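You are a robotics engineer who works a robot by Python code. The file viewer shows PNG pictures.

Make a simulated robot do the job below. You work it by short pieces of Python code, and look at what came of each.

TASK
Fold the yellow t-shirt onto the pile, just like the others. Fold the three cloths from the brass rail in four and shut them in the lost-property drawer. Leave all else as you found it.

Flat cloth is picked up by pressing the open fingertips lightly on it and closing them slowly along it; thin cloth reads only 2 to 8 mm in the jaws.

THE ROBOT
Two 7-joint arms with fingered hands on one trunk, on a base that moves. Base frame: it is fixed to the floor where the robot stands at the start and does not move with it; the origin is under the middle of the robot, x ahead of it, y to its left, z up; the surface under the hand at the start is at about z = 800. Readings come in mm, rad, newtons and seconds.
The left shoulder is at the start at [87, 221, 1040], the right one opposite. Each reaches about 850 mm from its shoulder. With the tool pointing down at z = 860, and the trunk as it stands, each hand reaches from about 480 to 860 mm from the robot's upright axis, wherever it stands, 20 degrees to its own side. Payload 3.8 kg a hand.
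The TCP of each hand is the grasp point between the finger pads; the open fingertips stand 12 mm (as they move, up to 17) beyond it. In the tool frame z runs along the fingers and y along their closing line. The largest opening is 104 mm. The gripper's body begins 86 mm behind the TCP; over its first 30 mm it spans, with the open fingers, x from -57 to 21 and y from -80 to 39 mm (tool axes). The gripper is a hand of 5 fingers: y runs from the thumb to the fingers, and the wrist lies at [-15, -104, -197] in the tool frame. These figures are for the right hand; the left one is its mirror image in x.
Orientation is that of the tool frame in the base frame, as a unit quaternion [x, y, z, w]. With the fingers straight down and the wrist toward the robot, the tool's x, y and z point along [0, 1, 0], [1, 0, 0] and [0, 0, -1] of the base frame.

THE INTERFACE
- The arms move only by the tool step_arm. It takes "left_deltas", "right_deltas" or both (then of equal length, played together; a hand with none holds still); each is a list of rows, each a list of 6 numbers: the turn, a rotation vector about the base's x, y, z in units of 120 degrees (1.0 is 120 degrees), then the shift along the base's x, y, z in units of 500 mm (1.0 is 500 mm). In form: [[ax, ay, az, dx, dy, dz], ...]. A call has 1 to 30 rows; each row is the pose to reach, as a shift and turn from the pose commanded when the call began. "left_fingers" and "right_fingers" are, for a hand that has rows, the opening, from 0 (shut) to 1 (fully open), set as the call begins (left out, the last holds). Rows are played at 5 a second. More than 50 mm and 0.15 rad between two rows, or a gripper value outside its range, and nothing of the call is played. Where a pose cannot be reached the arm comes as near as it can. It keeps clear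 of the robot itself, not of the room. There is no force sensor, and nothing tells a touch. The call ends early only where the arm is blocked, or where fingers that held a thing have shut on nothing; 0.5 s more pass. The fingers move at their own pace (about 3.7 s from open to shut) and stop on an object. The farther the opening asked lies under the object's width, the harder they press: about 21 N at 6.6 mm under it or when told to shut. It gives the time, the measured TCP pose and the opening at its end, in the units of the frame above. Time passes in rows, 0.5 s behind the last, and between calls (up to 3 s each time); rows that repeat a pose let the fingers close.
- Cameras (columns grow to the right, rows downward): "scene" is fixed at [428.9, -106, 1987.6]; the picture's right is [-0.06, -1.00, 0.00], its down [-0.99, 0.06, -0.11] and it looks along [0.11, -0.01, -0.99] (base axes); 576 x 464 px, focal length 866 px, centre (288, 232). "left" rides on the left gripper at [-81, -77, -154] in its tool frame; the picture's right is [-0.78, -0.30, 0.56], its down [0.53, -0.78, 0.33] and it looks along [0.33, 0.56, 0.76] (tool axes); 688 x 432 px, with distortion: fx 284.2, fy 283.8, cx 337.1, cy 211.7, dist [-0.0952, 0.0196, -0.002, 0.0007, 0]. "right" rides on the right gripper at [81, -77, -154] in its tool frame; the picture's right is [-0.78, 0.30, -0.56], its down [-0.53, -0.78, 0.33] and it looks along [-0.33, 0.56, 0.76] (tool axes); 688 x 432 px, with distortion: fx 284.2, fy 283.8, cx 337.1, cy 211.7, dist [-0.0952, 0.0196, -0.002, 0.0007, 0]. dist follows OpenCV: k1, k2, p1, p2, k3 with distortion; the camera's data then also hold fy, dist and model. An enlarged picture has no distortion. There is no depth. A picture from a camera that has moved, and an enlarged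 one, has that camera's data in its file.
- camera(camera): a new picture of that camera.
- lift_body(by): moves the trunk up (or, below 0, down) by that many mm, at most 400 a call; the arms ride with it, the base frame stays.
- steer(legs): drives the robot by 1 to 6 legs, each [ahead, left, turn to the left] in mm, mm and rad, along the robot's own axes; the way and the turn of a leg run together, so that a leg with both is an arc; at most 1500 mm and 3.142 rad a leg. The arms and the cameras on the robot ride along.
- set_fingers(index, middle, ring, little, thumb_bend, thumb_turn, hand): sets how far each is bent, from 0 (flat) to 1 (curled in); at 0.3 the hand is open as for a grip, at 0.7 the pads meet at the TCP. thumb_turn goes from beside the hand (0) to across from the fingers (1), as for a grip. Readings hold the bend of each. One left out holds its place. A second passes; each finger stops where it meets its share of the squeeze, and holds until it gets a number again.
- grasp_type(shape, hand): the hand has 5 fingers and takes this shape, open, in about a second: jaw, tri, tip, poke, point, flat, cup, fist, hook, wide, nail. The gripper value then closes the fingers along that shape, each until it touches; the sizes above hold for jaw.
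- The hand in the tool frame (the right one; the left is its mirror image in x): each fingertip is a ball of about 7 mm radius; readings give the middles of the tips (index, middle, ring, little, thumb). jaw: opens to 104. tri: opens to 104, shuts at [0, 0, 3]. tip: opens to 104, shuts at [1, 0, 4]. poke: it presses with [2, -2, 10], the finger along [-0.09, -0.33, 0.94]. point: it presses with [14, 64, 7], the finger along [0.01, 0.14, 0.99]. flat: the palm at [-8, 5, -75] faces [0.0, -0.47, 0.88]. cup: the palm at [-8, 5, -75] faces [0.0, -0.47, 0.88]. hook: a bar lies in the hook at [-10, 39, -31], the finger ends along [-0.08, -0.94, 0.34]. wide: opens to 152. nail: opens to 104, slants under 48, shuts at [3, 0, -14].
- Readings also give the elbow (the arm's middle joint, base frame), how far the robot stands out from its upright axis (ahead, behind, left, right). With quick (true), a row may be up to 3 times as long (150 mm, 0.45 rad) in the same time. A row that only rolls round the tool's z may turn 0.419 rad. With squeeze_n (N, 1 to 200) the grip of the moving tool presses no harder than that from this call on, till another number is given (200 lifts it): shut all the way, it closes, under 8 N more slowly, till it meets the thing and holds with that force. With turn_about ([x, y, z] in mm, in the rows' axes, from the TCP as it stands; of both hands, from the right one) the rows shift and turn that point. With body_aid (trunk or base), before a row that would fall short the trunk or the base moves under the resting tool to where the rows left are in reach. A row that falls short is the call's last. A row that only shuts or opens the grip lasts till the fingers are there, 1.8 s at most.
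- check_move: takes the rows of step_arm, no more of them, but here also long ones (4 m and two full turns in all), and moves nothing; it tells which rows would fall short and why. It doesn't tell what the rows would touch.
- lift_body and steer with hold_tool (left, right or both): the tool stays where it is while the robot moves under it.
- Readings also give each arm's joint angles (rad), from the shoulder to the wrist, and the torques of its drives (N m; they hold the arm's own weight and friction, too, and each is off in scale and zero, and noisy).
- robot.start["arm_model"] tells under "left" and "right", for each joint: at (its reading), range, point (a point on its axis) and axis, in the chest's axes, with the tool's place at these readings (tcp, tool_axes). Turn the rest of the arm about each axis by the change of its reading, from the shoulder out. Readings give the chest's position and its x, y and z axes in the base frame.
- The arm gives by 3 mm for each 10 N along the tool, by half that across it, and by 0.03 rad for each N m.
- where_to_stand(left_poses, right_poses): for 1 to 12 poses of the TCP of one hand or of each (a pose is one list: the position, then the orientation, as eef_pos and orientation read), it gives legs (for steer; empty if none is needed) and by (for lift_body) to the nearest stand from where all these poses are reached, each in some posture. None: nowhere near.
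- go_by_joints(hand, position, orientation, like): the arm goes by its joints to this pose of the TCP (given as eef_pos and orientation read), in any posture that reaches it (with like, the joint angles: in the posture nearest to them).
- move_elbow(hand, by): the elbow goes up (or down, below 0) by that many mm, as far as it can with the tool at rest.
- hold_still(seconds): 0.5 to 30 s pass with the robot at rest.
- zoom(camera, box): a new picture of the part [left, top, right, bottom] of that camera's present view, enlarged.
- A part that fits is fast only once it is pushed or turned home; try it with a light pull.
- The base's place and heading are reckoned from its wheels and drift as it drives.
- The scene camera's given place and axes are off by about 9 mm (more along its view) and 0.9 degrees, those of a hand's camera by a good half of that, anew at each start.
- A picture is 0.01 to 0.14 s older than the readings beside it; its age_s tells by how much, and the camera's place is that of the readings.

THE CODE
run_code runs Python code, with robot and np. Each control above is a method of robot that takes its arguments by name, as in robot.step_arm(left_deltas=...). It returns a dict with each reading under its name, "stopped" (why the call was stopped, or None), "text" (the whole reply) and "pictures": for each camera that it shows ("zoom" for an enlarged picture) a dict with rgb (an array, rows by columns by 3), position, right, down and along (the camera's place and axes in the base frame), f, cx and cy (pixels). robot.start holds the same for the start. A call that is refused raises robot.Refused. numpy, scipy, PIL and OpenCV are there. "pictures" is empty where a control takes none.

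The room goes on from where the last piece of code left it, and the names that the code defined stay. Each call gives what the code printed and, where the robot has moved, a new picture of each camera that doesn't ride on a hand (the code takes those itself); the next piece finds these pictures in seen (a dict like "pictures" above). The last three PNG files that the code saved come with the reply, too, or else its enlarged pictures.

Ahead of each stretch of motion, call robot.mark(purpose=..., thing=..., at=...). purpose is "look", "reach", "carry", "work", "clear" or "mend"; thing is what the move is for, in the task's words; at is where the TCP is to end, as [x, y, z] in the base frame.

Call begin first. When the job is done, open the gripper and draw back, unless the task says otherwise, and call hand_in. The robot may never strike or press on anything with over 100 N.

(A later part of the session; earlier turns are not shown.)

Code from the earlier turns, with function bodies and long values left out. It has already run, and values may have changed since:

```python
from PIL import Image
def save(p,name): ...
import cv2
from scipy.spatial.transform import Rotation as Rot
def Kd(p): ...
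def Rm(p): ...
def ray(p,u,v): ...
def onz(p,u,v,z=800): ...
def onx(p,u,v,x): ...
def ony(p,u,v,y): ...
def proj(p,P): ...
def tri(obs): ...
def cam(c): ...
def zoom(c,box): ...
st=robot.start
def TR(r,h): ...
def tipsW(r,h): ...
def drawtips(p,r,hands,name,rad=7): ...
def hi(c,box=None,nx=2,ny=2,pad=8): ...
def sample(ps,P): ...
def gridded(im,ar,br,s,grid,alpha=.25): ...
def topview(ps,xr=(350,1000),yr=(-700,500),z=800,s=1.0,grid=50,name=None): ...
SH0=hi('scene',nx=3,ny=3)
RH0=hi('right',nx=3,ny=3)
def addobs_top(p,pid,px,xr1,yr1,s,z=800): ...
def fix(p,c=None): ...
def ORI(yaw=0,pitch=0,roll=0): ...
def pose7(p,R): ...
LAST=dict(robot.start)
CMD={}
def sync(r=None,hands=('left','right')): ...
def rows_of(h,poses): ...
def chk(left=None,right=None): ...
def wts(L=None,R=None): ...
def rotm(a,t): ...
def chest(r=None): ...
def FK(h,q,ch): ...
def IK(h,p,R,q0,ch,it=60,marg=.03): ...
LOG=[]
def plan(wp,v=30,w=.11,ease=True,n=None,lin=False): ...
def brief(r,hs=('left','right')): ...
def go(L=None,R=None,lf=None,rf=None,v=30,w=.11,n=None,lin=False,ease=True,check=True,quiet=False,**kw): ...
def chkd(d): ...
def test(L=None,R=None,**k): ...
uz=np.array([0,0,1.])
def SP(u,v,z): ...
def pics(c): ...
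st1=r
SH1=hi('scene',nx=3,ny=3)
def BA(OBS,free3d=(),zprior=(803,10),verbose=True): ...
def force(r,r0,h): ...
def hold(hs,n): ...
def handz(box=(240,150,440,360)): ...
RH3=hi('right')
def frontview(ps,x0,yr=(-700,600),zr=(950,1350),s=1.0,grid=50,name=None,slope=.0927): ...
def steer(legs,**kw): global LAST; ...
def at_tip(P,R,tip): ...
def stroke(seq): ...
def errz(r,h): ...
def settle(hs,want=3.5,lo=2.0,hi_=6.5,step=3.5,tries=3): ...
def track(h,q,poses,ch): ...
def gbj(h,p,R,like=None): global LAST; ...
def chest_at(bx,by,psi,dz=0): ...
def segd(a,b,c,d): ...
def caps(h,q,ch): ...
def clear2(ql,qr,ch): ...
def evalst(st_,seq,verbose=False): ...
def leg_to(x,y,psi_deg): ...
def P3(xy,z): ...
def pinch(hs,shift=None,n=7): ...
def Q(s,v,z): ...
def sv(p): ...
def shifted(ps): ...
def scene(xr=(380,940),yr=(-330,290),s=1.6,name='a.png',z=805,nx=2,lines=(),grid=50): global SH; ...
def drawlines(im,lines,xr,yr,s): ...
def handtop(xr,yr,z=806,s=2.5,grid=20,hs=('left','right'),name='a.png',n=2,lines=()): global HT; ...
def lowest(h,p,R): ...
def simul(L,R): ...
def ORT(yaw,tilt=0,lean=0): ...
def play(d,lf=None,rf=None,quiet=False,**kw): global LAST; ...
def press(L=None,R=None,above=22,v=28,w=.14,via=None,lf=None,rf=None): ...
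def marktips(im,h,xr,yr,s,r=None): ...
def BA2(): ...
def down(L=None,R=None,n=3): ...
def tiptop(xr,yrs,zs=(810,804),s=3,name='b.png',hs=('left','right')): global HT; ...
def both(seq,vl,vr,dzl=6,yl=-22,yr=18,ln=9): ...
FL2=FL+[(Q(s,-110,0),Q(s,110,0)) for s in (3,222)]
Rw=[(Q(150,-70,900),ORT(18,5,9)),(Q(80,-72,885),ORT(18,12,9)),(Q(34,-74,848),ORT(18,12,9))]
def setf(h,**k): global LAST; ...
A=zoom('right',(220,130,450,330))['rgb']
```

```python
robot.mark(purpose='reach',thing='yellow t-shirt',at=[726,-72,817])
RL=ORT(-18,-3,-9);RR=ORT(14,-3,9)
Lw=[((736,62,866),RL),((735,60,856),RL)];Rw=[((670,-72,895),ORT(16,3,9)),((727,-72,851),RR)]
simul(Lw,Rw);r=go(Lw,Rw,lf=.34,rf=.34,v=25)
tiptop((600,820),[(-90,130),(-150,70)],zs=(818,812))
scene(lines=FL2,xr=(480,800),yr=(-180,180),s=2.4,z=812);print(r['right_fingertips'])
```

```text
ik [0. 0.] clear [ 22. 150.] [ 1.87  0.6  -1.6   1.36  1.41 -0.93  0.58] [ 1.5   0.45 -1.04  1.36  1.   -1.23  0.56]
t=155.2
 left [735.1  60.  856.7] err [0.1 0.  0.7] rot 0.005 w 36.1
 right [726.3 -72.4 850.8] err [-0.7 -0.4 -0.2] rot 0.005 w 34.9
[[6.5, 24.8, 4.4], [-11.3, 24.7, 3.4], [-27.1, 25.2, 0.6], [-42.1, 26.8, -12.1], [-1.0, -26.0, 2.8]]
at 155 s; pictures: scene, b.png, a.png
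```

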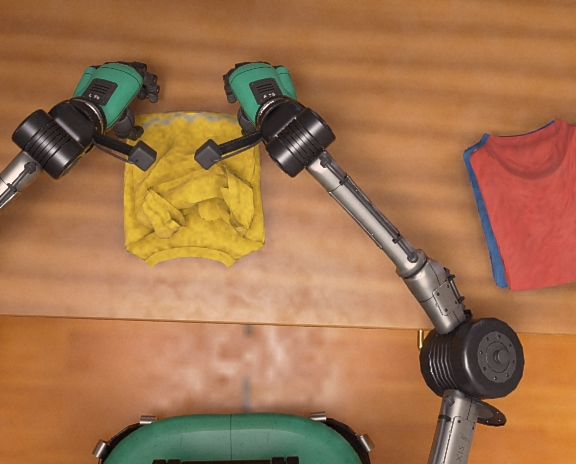

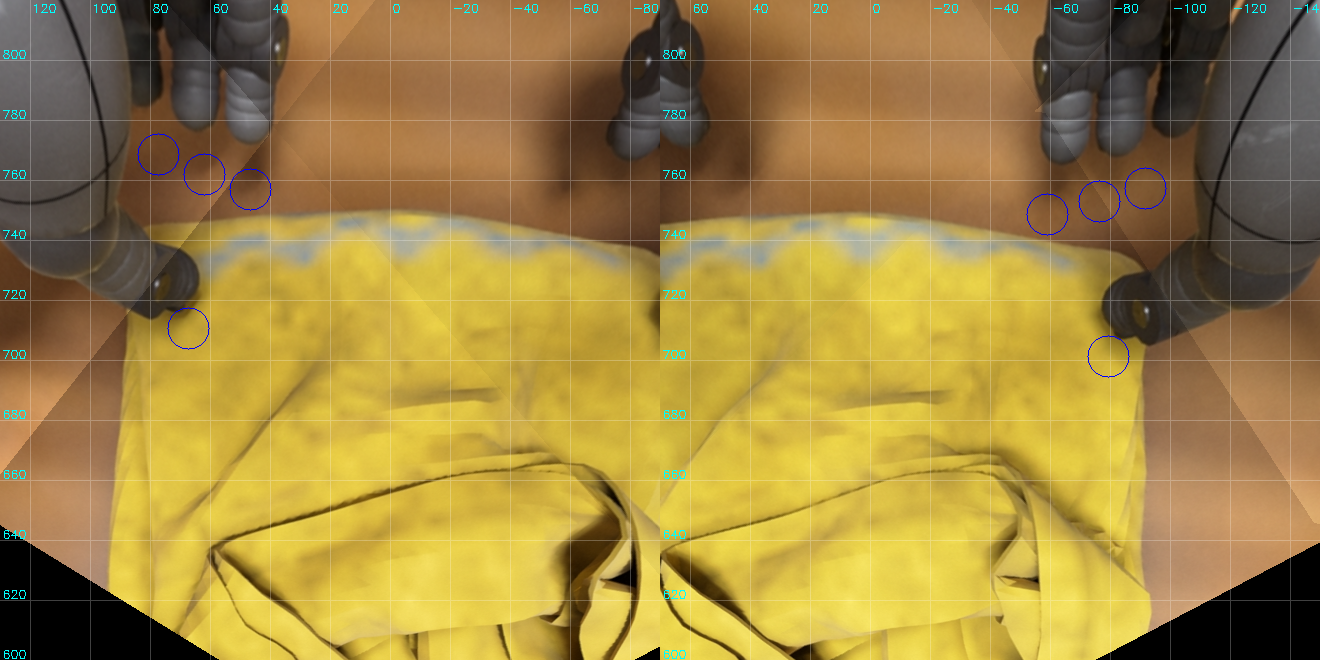

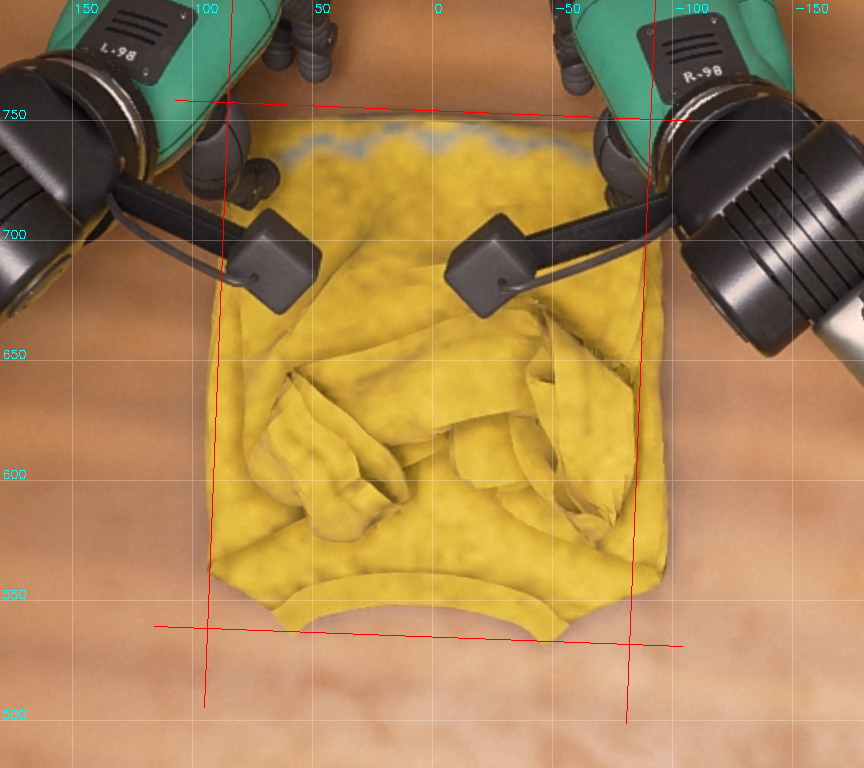

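```python
d={'left':[(P3((732,60),z),RL) for z in (841,829,823)],'right':[(P3((724,-72),z),RR) for z in (835,823,817)]}
r=play(d)
A=handz((270,190,430,330))
r=pinch(['left','right'],{'left':11,'right':11},n=7)
Image.fromarray(np.vstack([A,handz((270,190,430,330))])).save('a.png')
print(r['left_fingertips'],r['right_fingertips'],sv(CMD['left'][0]),sv(CMD['right'][0]))
```

```text
t=156.2
 left [731.3  60.4 825. ] err [-0.7  0.4  2. ] rot 0.006 w 36.0
 right [722.9 -71.5 818.5] err [-1.1  0.5  1.5] rot 0.004 w 34.9
t=158.1
 left [741.4  57.  825.5] err [-1.   0.4  2.5] rot 0.005 w 0.0
 right [733.1 -68.6 818.8] err [-1.6  0.7  1.8] rot 0.004 w 0.0
[[-6.3, 5.1, 5.2], [10.8, 4.8, 4.7], [27.6, -0.2, 0.7], [43.3, 2.4, -12.2], [-1.9, -12.0, 3.9]] [[5.0, 5.5, 4.7], [-11.1, 3.3, 4.8], [-27.3, -0.1, 1.2], [-43.1, 2.6, -13.4], [1.5, -12.1, 4.0]] [208.3  58.8] [205.5 -67.3]
at 158 s; pictures: scene, a.png
```

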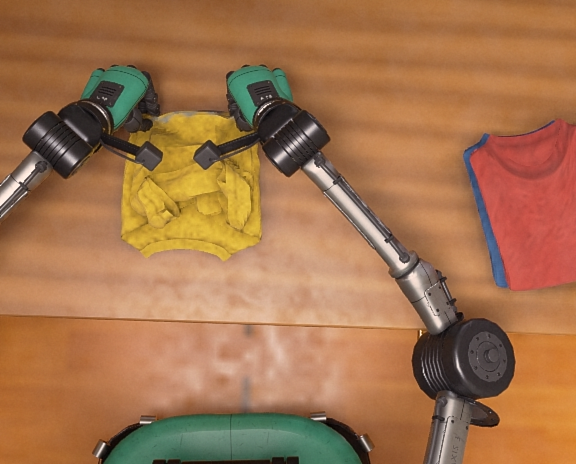

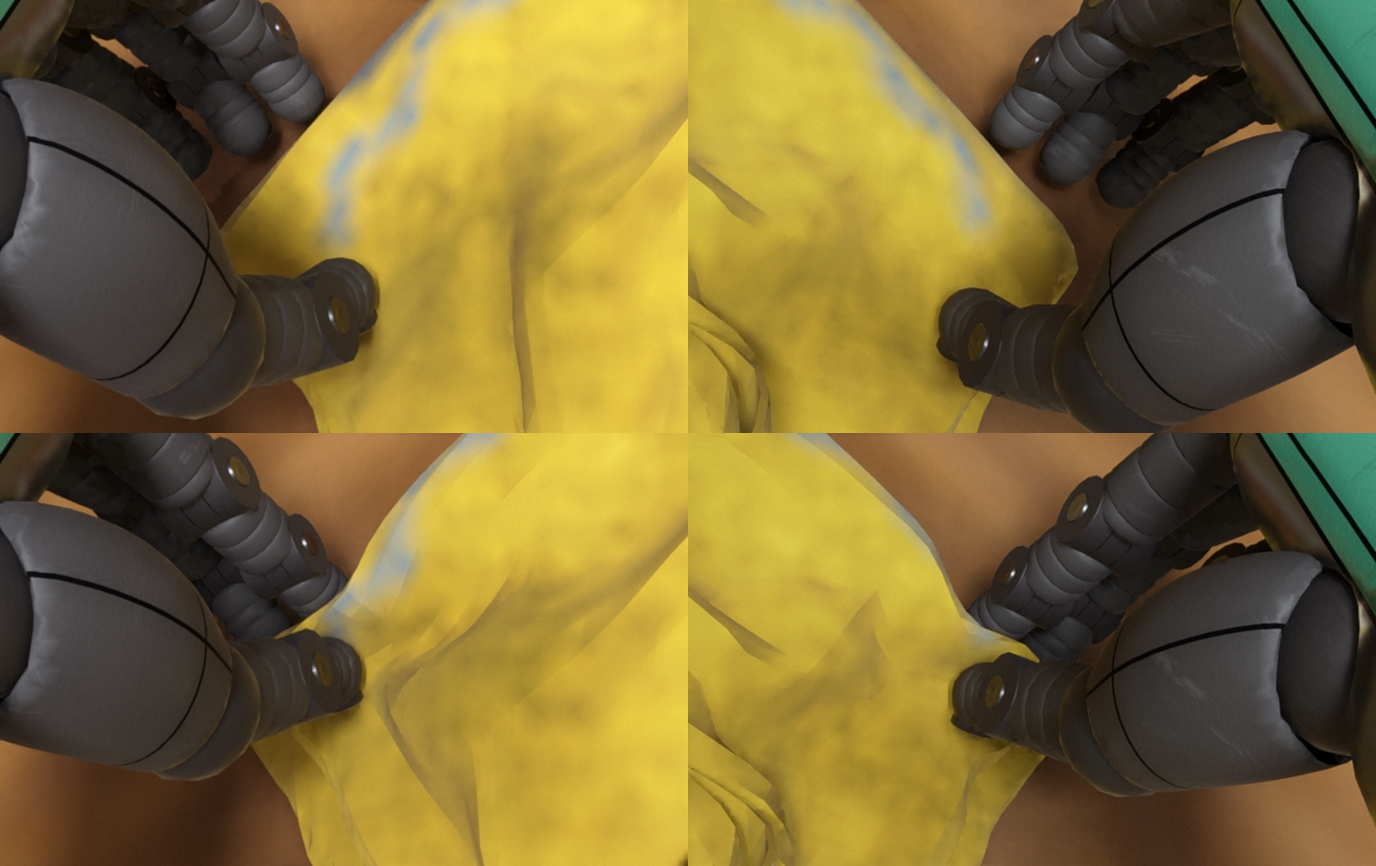

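```python
robot.mark(purpose='carry',thing='yellow t-shirt',at=[525,-590,860])
def both2(seq,vl=59,vr=-67.5):
    return [(Q(s,vl,z+6.5),ORT(-18,p,-9)) for s,z,p in seq],[(Q(s-3,vr,z),ORT(14,p,9)) for s,z,p in seq]
Lw,Rw=both2([(205,845,-2),(165,960,5),(125,1085,14)]);simul(Lw,Rw)
r=go(Lw,Rw,v=25)
save(cam('left'),'a.png');save(cam('right'),'b.png')
```

```text
ik [0. 0.] clear [  6. 154.] [ 2.25  0.77 -1.46  1.75  1.34 -1.18  0.83] [ 1.78  0.52 -0.88  1.75  0.96 -1.54  0.78]
t=161.3
 left [ 658.4   60.6 1091.6] err [-0.8  0.6  0.1] rot 0.001 w 0.0
 right [ 650.   -66.  1085.8] err [-1.3  0.2  0.8] rot 0.005 w 0.0
at 161 s; pictures: scene, a.png, b.png
```

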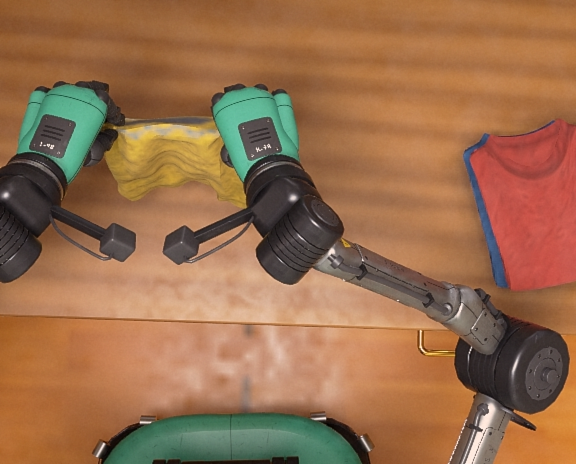

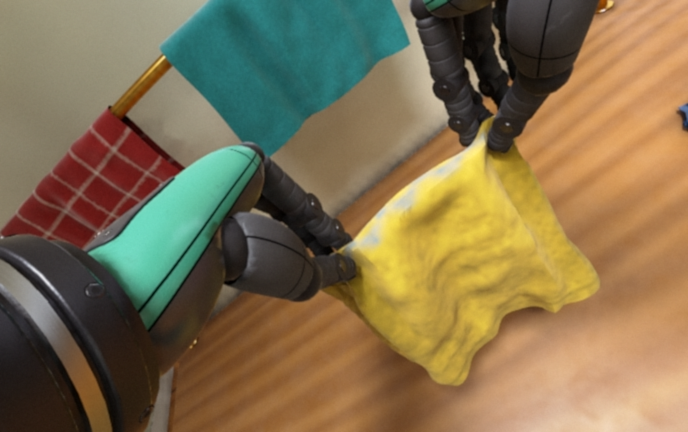

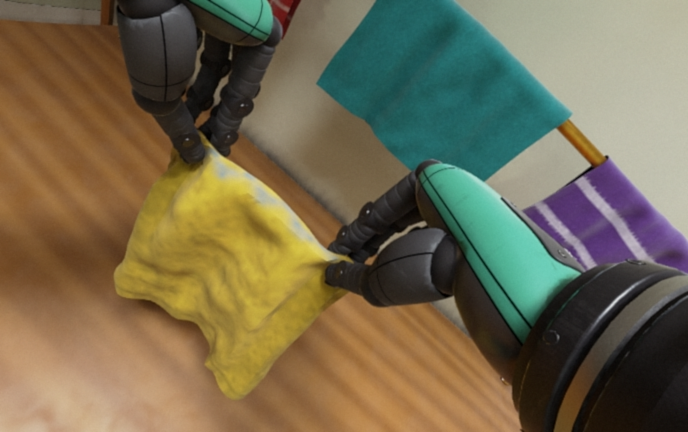

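```python
ZL=fix(zoom('left',(310,110,630,410)),'left');ZR=fix(zoom('right',(80,110,400,410)),'right')
Image.fromarray(np.hstack([ZL['rgb'],ZR['rgb']])).save('a.png')
L5=fix(pics('left'));R5=fix(pics('right'))
print(tri([(L5,450,384),(R5,120,292)]),tri([(L5,596,292),(R5,234,398)]),tri([(L5,515,312),(R5,195,325)]))
scene(xr=(560,800),yr=(-150,150),s=3,z=950,name='b.png')
```

```text
(array([622.94800191,  81.90184811, 859.13335155]), [0.2414118236139397, 0.2414118236137452]) (array([589.13803492, -79.10899545, 913.72369893]), [2.2708719581865044, 2.270871958186366]) (array([604.7691485 ,  -9.91194768, 965.37386876]), [1.4534817878076736, 1.4534817878079416])
at 163 s; pictures: a.png, b.png
```

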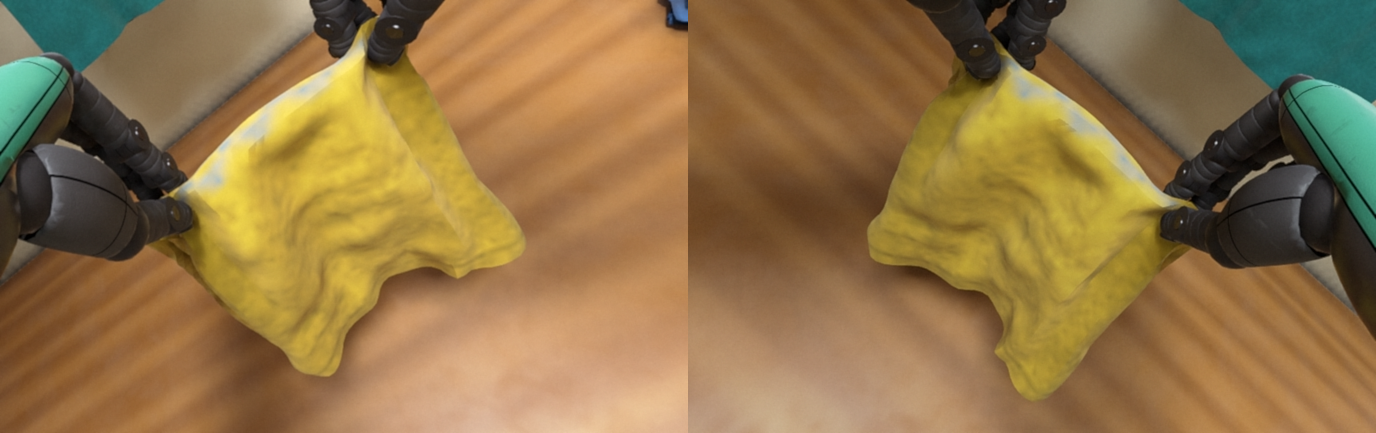

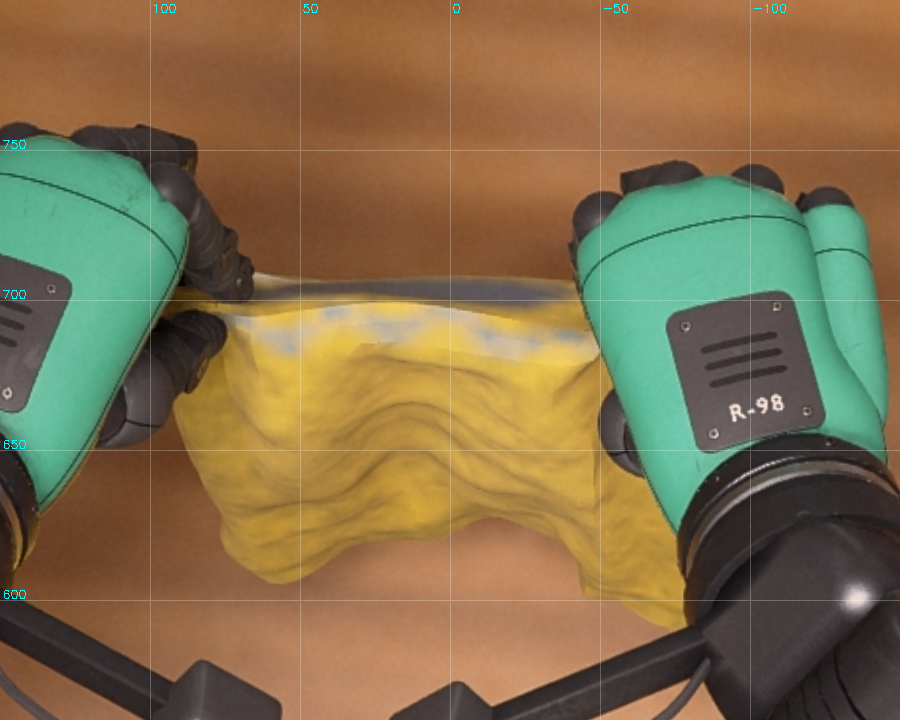

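```python
A=topview(fix(RH0),xr=(-200,1600),yr=(-1700,100),z=0,s=.4,grid=200);B=topview(fix(RH3),xr=(-200,1600),yr=(-1700,100),z=0,s=.4,grid=200)
Image.fromarray(np.hstack([A,B])).save('a.png')
topview(SH0,xr=(-100,600),yr=(-800,600),z=0,s=.8,grid=100,name='b.png')
PY=12.;pa=np.array([np.cos(np.radians(PY)),np.sin(np.radians(PY)),0]);pb=np.array([-pa[1],pa[0],0]);N0=np.array([495,-517,0.])
def PP(s,v,z): return N0+s*pa+v*pb+z*uz
def ORP(yaw,p,ln): return Rot.from_euler('z',PY+2.25,degrees=True)*ORT(yaw,p,ln)
for st_ in [(0,-470,0),(-20,-520,5),(-40,-560,8),(-40,-600,12),(20,-520,5)]:
    seq=[((PP(s,63,z+6),ORP(-18,p,-9)),(PP(s,-63,z),ORP(14,p,9))) for s,z,p in ((230,1090,45),(100,960,45),(5,862,45),(5,862,30))]
    print(st_,evalst(st_,seq))
print([lowest('right',PP(5,-63,862),ORP(14,p,9)) for p in (30,45,55)])
```

```text
(0, -470, 0) [(0, 0, -21, 172), (0, 0, -21, 115), (0, 0, -21, 52), (0, 0, -7, 60)]
(-20, -520, 5) [(0, 0, -21, 185), (0, 0, -21, 137), (0, 0, -21, 76), (0, 0, -7, 86)]
(-40, -560, 8) [(0, 0, -21, 194), (0, 0, -21, 156), (0, 0, -21, 102), (0, 0, -7, 112)]
(-40, -600, 12) [(0, 0, -21, 196), (0, 0, -21, 164), (0, 0, -21, 114), (0, 0, -7, 125)]
(20, -520, 5) [(0, 0, -21, 169), (0, 0, -21, 102), (0, 43, 0, 38), (0, 34, 8, 47)]
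[[854, 854, 857, 867, 848, 925, 935, 883, 929, 921], [856, 856, 859, 869, 846, 923, 920, 863, 885, 870], [857, 857, 860, 869, 846, 918, 906, 848, 854, 834]]
at 163 s; pictures: a.png, b.png
```

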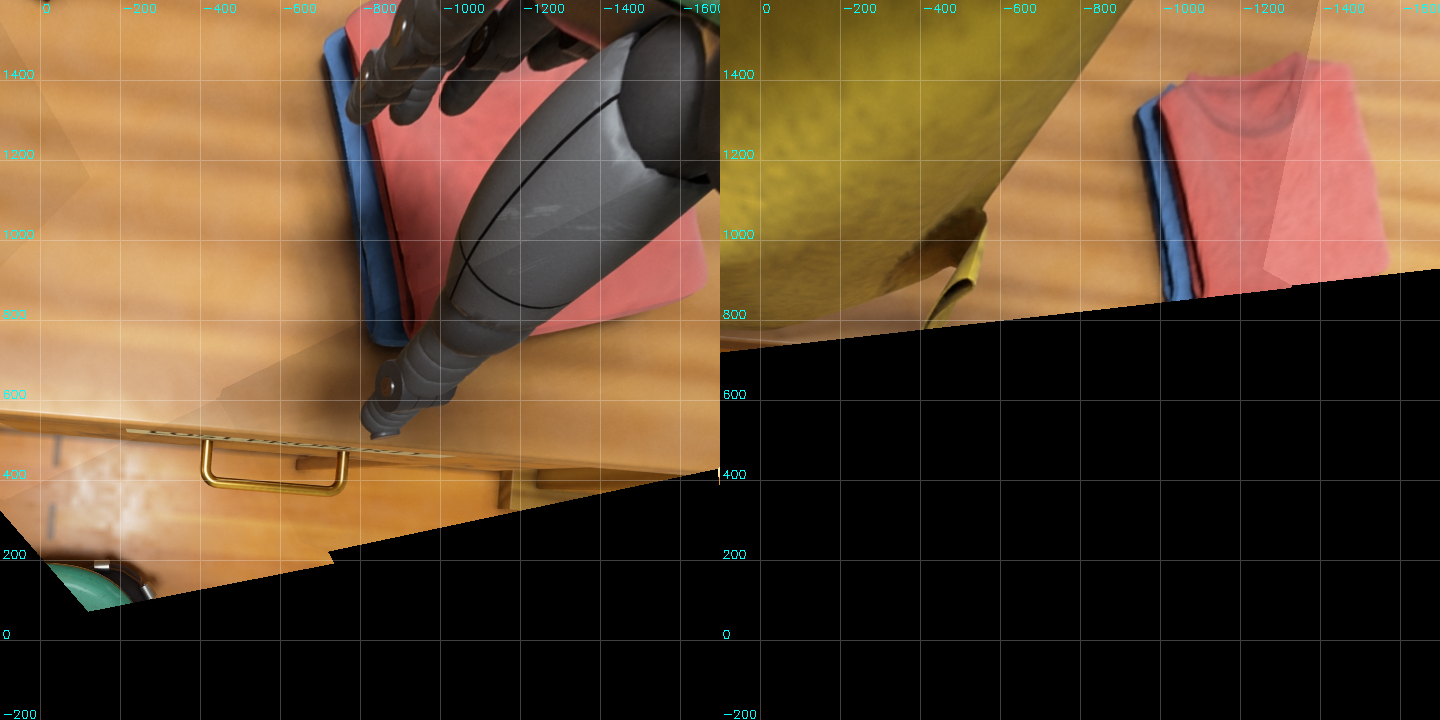

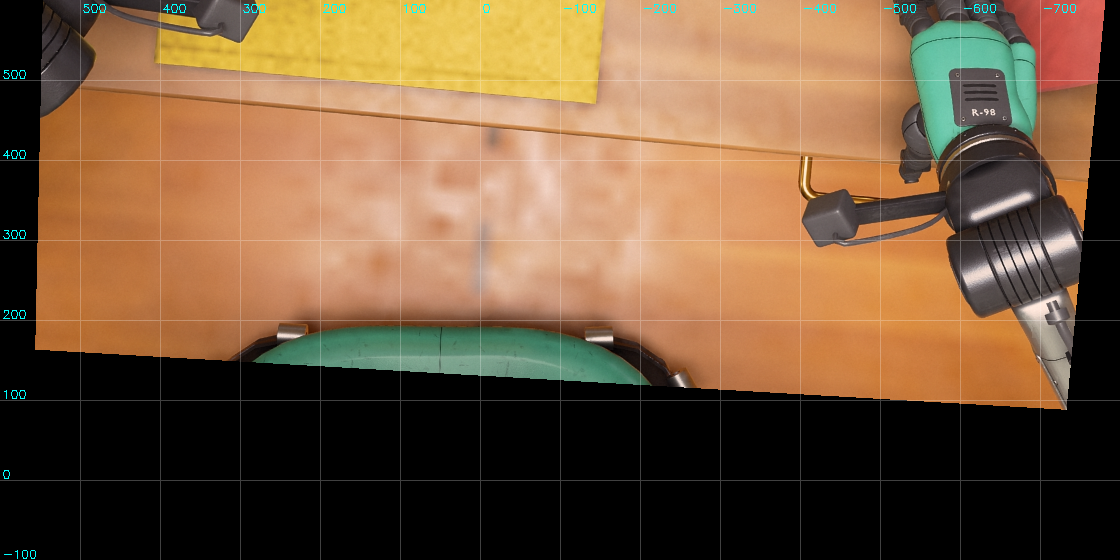

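```python
Lw=[(Q(150,59,1106),ORI(-14,48,-7))];Rw=[(Q(147,-67.5,1100),ORI(10,48,7))]
simul(Lw,Rw);r=go(Lw,Rw,v=25)
L5=fix(pics('left'));R5=fix(pics('right'))
Image.fromarray(np.hstack([L5['rgb'],R5['rgb']])).save('a.png')
ZL=fix(zoom('left',(310,110,688,432)),'left');ZR=fix(zoom('right',(0,110,378,432)),'right')
Image.fromarray(np.hstack([ZL['rgb'],ZR['rgb']])).save('b.png')
```

```text
ik [0. 0.] clear [  9. 139.] [ 2.09  0.96 -1.49  2.05  0.54 -0.84  1.33] [ 1.55  0.7  -0.91  2.05  0.4  -1.12  1.02]
t=165.1
 left [ 683.2   59.5 1106.8] err [-1.   0.4  0.8] rot 0.006 w 0.0
 right [ 675.3  -66.8 1100.7] err [-0.9  0.4  0.7] rot 0.007 w 0.0
at 165 s; pictures: scene, a.png, b.png
```

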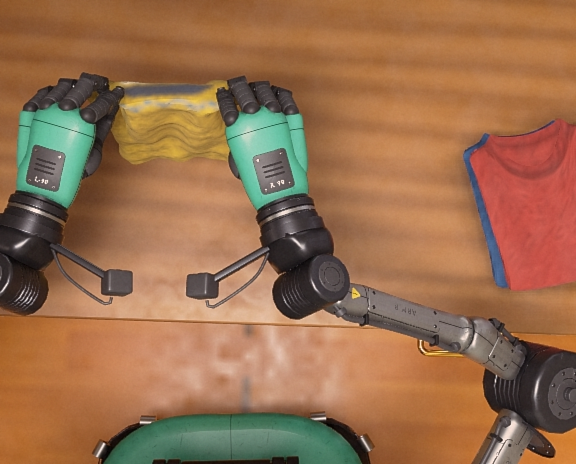

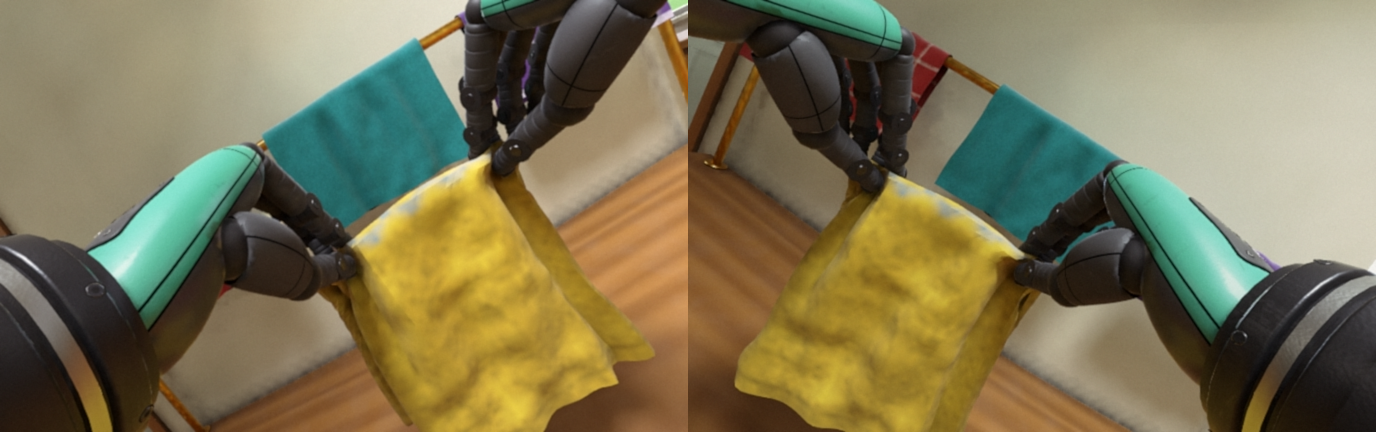

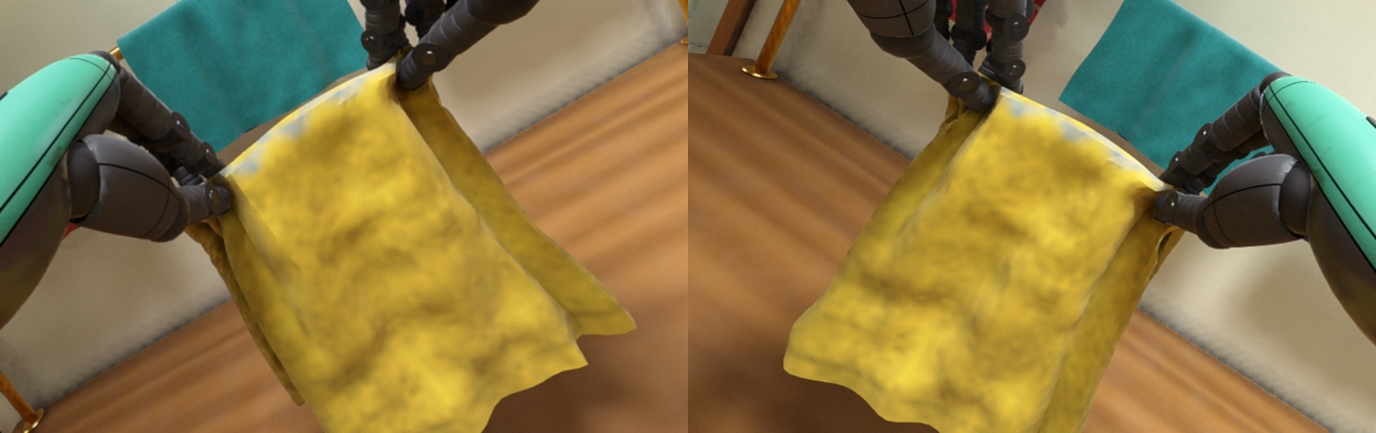

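```python
S5=shifted([fix(pics('scene'))])[0]
print(tri([(S5,124,158),(R5,50,388)]),tri([(S5,232,159),(L5,655,355)]))
for u,v,p in ((50,388,R5),(655,355,L5),(618,383,L5),(412,425,L5)):
    print([onx(p,u,v,x).round(0) for x in (650,675,700)])
robot.mark(purpose='carry',thing='yellow t-shirt',at=[float(v) for v in PP(2,-63,858)])
r=steer([leg_to(-15,-475,6)])
L6=fix(pics('left'));R6=fix(pics('right'))
Image.fromarray(np.hstack([L6['rgb'],R6['rgb']])).save('a.png')
def spv(p): d=np.array(p)-N0;return np.array([d@pa,d@pb]).round(1)
print(spv(CMD['left'][0]),spv(CMD['right'][0]))
```

```text
(array([674.55542918,  81.07475869, 877.48577481]), [0.7050227669365021, 0.7050227669364668]) (array([642.02743452, -69.5097855 , 956.06828892]), [10.39541874749614, 10.395418747496185])
[array([650.,  67., 913.]), array([675.,  82., 876.]), array([700.,  98., 839.])]
[array([650., -90., 929.]), array([ 675., -113.,  891.]), array([ 700., -135.,  853.])]
[array([650., -57., 928.]), array([675., -74., 890.]), array([700., -91., 852.])]
[array([650.,  75., 996.]), array([675.,  80., 969.]), array([700.,  86., 943.])]
steer None [-18.1, -473.2, 0.094] [608.6, -330.6, 1106.5] [615.4, -457.1, 1100.6] [660.0, 380.0, 510.0, 470.0]
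[149.9 158.7] [130.2  33.6]
at 170 s; pictures: scene, a.png
```

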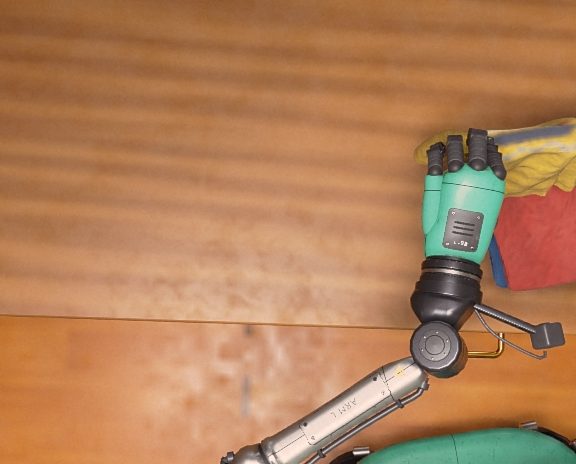

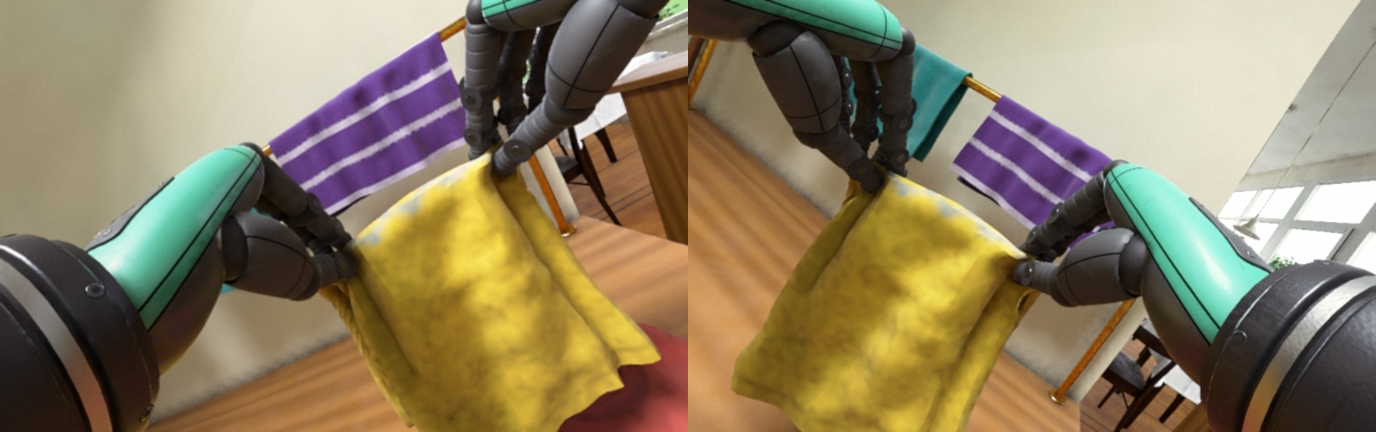

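```python
def both3(seq,vl=63.3,vr=-63.3,dv=0):
    return [(PP(s+1.5,vl+dv,z+6),ORI(PY-11.8,p,-7)) for s,z,p in seq],[(PP(s-1.5,vr+dv,z),ORI(PY+12.2,p,7)) for s,z,p in seq]
Lw,Rw=both3([(255,1082,46)]);simul(Lw,Rw)
r=go(Lw,Rw,v=22)
L6=fix(pics('left'));R6=fix(pics('right'))
Image.fromarray(np.hstack([L6['rgb'],R6['rgb']])).save('a.png')
z=shifted([fix(zoom('scene',(420,0,576,260)),'scene')])[0];drawtips(z,r,['left'],'b.png')
im=np.array(Image.open('b.png'));uv=proj(z,L6['position']);cv2.circle(im,(int(uv[0]),int(uv[1])),4,(255,0,0),1);Image.fromarray(im).save('b.png')
Lw,Rw=both3([(200,1030,46),(100,945,46),(8,862,44)]);simul(Lw,Rw);test(Lw,Rw)
```

```text
ik [0. 0.] clear [ 29. 152.] [ 2.05  0.45 -1.53  1.47  0.44 -0.89  1.37] [ 1.65  0.72 -0.99  1.47  0.93 -0.6   0.48]
t=173.6
 left [ 732.9 -401.3 1088.2] err [0.2 0.5 0.2] rot 0.003 w 0.0
 right [ 755.9 -525.3 1082.6] err [-0.2  0.9  0.6] rot 0.006 w 0.0
ik [0. 0.] clear [28. 77.] [ 1.68  0.55 -1.8   2.3  -0.17 -1.58  1.8 ] [ 0.36  1.39 -0.48  2.43 -0.3  -0.51  1.62]
13 rows: every row is in reach
at 174 s; pictures: scene, a.png, b.png
```

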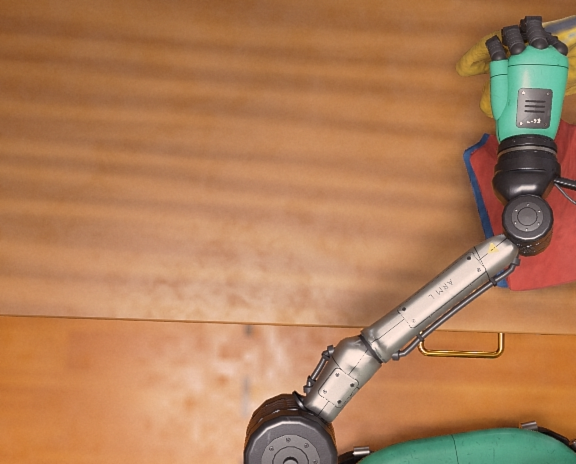

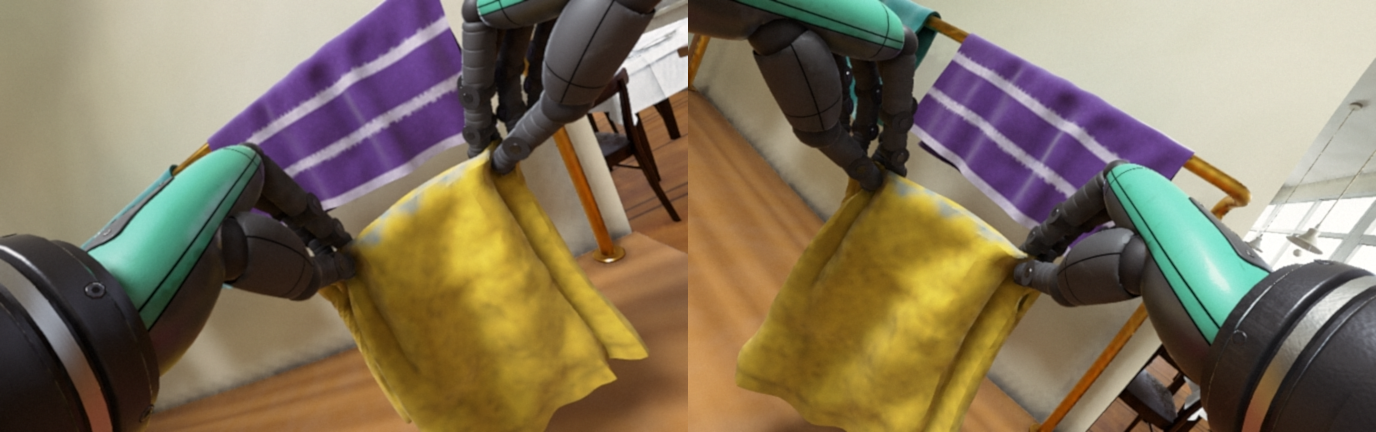

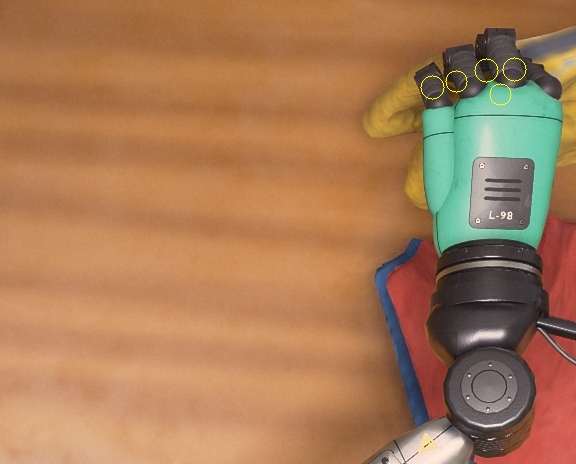

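```python
def around(ps,r,h,name=None,half=60,s=4):
    """view of the scene pictures on the plane of the hand's plate, in tool-plate coordinates"""
    p,R=TR(r,h);sg=1 if h=='right' else -1
    c=p+R@np.array([sg*PLATE[0],PLATE[1],PLATE[2]])
    return topview(ps,xr=(c[0]-half,c[0]+half),yr=(c[1]-half,c[1]+half),z=c[2],s=s,grid=0),c
PLATE=np.array([-15,-5,-128.])
Snow=fix(hi('scene',box=(430,0,576,260),nx=1,ny=2));rnow=LAST
ims=[];cs=[]
for ps,rr,h in ((fix(SH0),st,'right'),(fix(SH1),st1,'right'),(fix(SH1),st1,'left'),(Snow,rnow,'left')):
    im,c=around(ps,rr,h,s=3);cv2.drawMarker(im,(180,180),(255,0,0));ims.append(im);cs.append(c)
Image.fromarray(np.hstack(ims)).save('a.png');print(cs)
```

```text
Traceback (most recent call last):
  File "code80", line 12, in <module>
    Image.fromarray(np.hstack(ims)).save('a.png');print(cs)
                    ~~~~~~~~~^^^^^
ValueError: all the input array dimensions except for the concatenation axis must match exactly, but along dimension 0, the array at index 0 has size 361 and the array at index 1 has size 360
at 175 s; pictures: 682_zoom.png, 683_zoom.png
```

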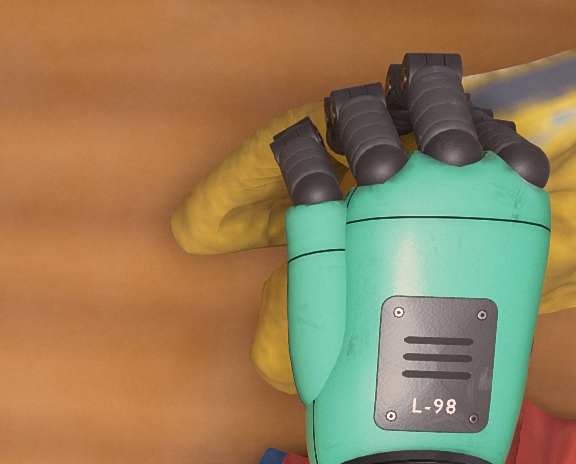

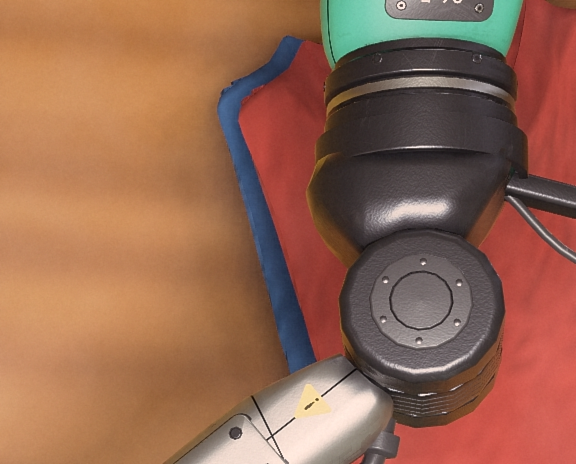

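```python
Image.fromarray(np.hstack([i[:360,:360] for i in ims])).save('a.png');print(cs)
```

```text
[array([ 471.01010207, -372.28806621, 1052.38301518]), array([ 500.69911713, -153.33932199,  968.39692785]), array([526.09313661, 173.56940022, 968.21497703]), array([ 639.14204465, -370.94683535, 1171.39934618])]
at 175 s; pictures: a.png
```

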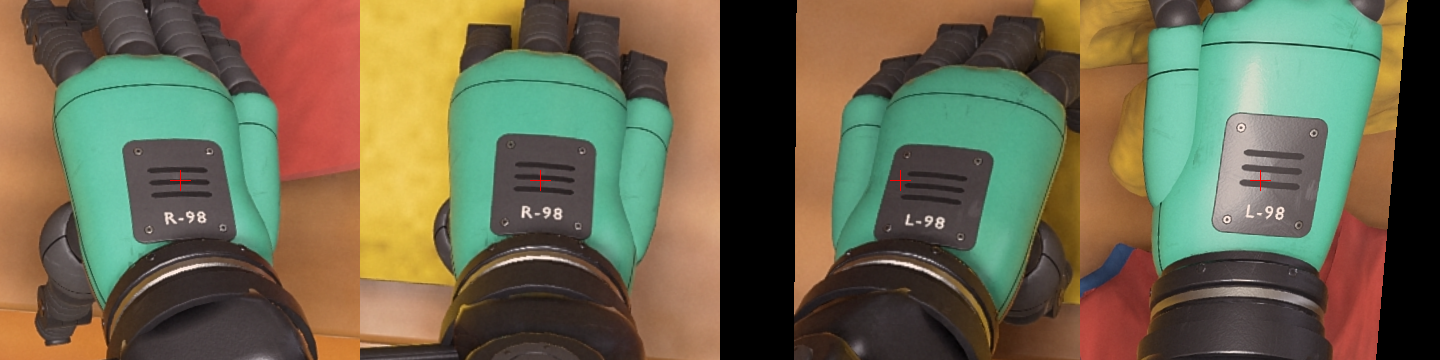

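```python
Lw,Rw=both3([(240,1054,46),(185,1022,46),(110,958,46),(60,912,45)],dv=-2)
r=go(Lw,Rw,v=18)
L6=fix(pics('left'));R6=fix(pics('right'))
Image.fromarray(np.hstack([L6['rgb'],R6['rgb']])).save('b.png')
OFF=np.array([-4.,0,0])
PL_=[(PP(0,v,0),PP(222,v,0)) for v in (88,-88)]+[(PP(s,88,0),PP(s,-88,0)) for s in (0,222)]
scene(xr=(420,820),yr=(-600,-300),s=2.4,z=840,lines=PL_)
```

```text
t=179.1
 left [ 542.1 -444.   918. ] err [-0.3  0.3  0. ] rot 0.002 w 0.0
 right [ 565.7 -567.8  912. ] err [-0.1  0.9  0. ] rot 0.005 w 0.0
at 179 s; pictures: scene, b.png, a.png
```

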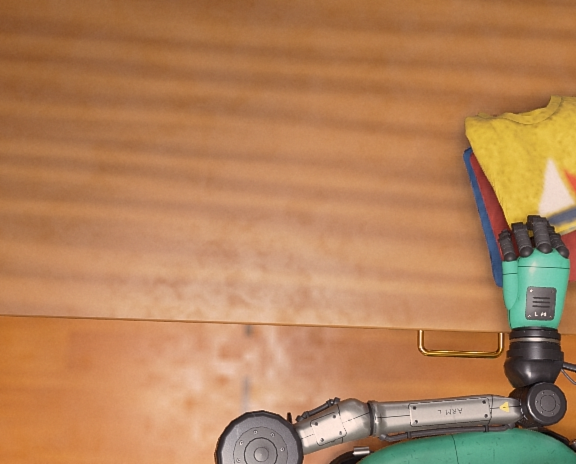

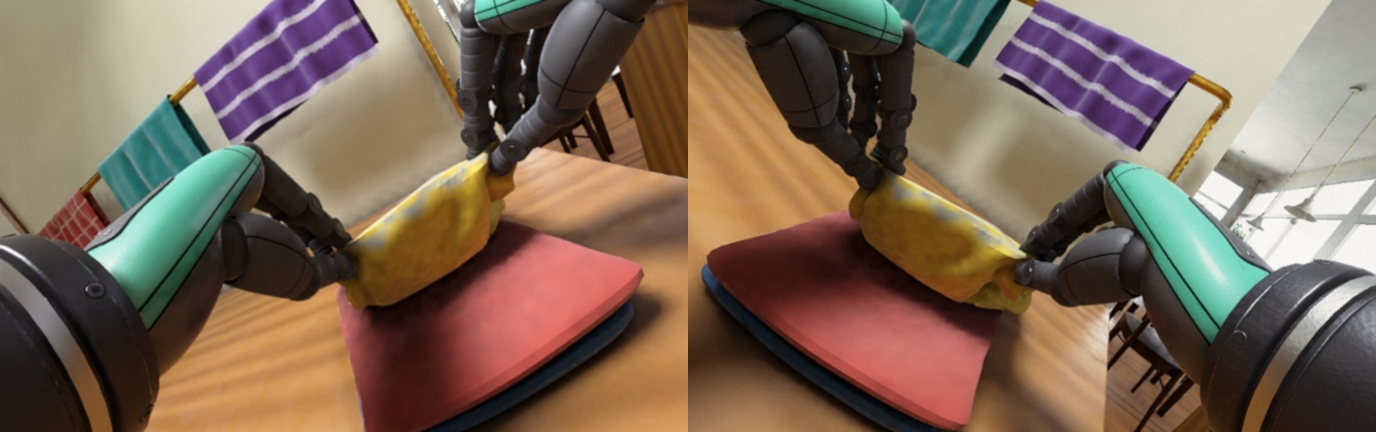

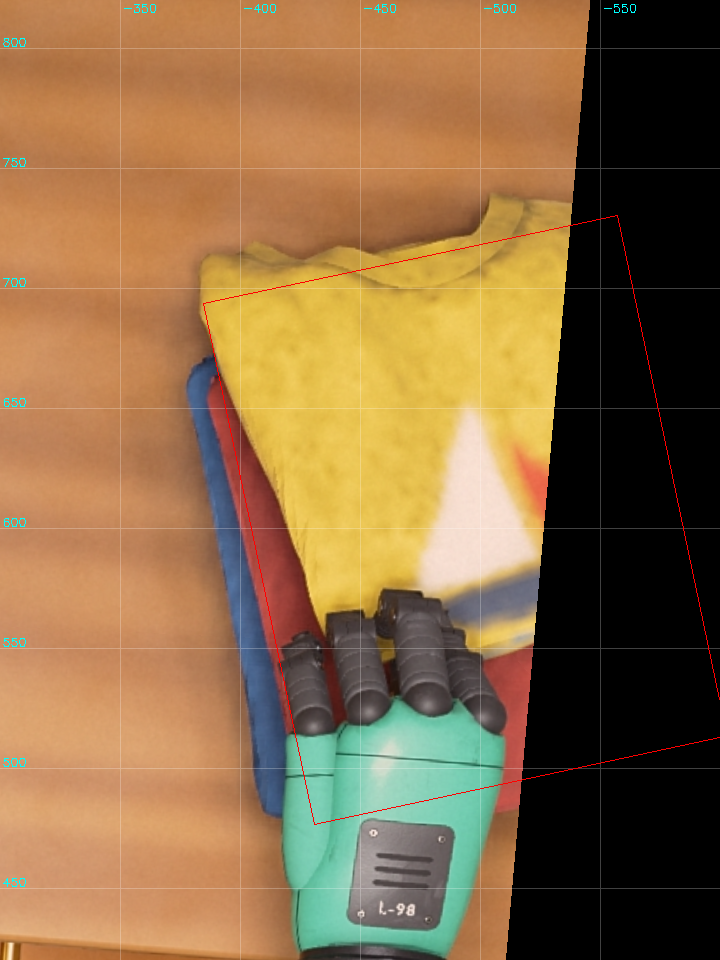

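```python
Lw,Rw=both3([(22,880,45),(0,860,45)],dv=4)
r=go(Lw,Rw,v=12)
L6=fix(pics('left'));R6=fix(pics('right'))
Image.fromarray(np.hstack([L6['rgb'],R6['rgb']])).save('b.png')
scene(xr=(420,820),yr=(-600,-300),s=2.4,z=845,lines=PL_)
```

```text
t=182.7
 left [ 483.3 -450.3  866.9] err [0.8 0.6 0.9] rot 0.004 w 0.0
 right [ 505.5 -574.5  860.2] err [-0.4  0.8  0.2] rot 0.003 w 0.0
at 183 s; pictures: scene, b.png, a.png
```

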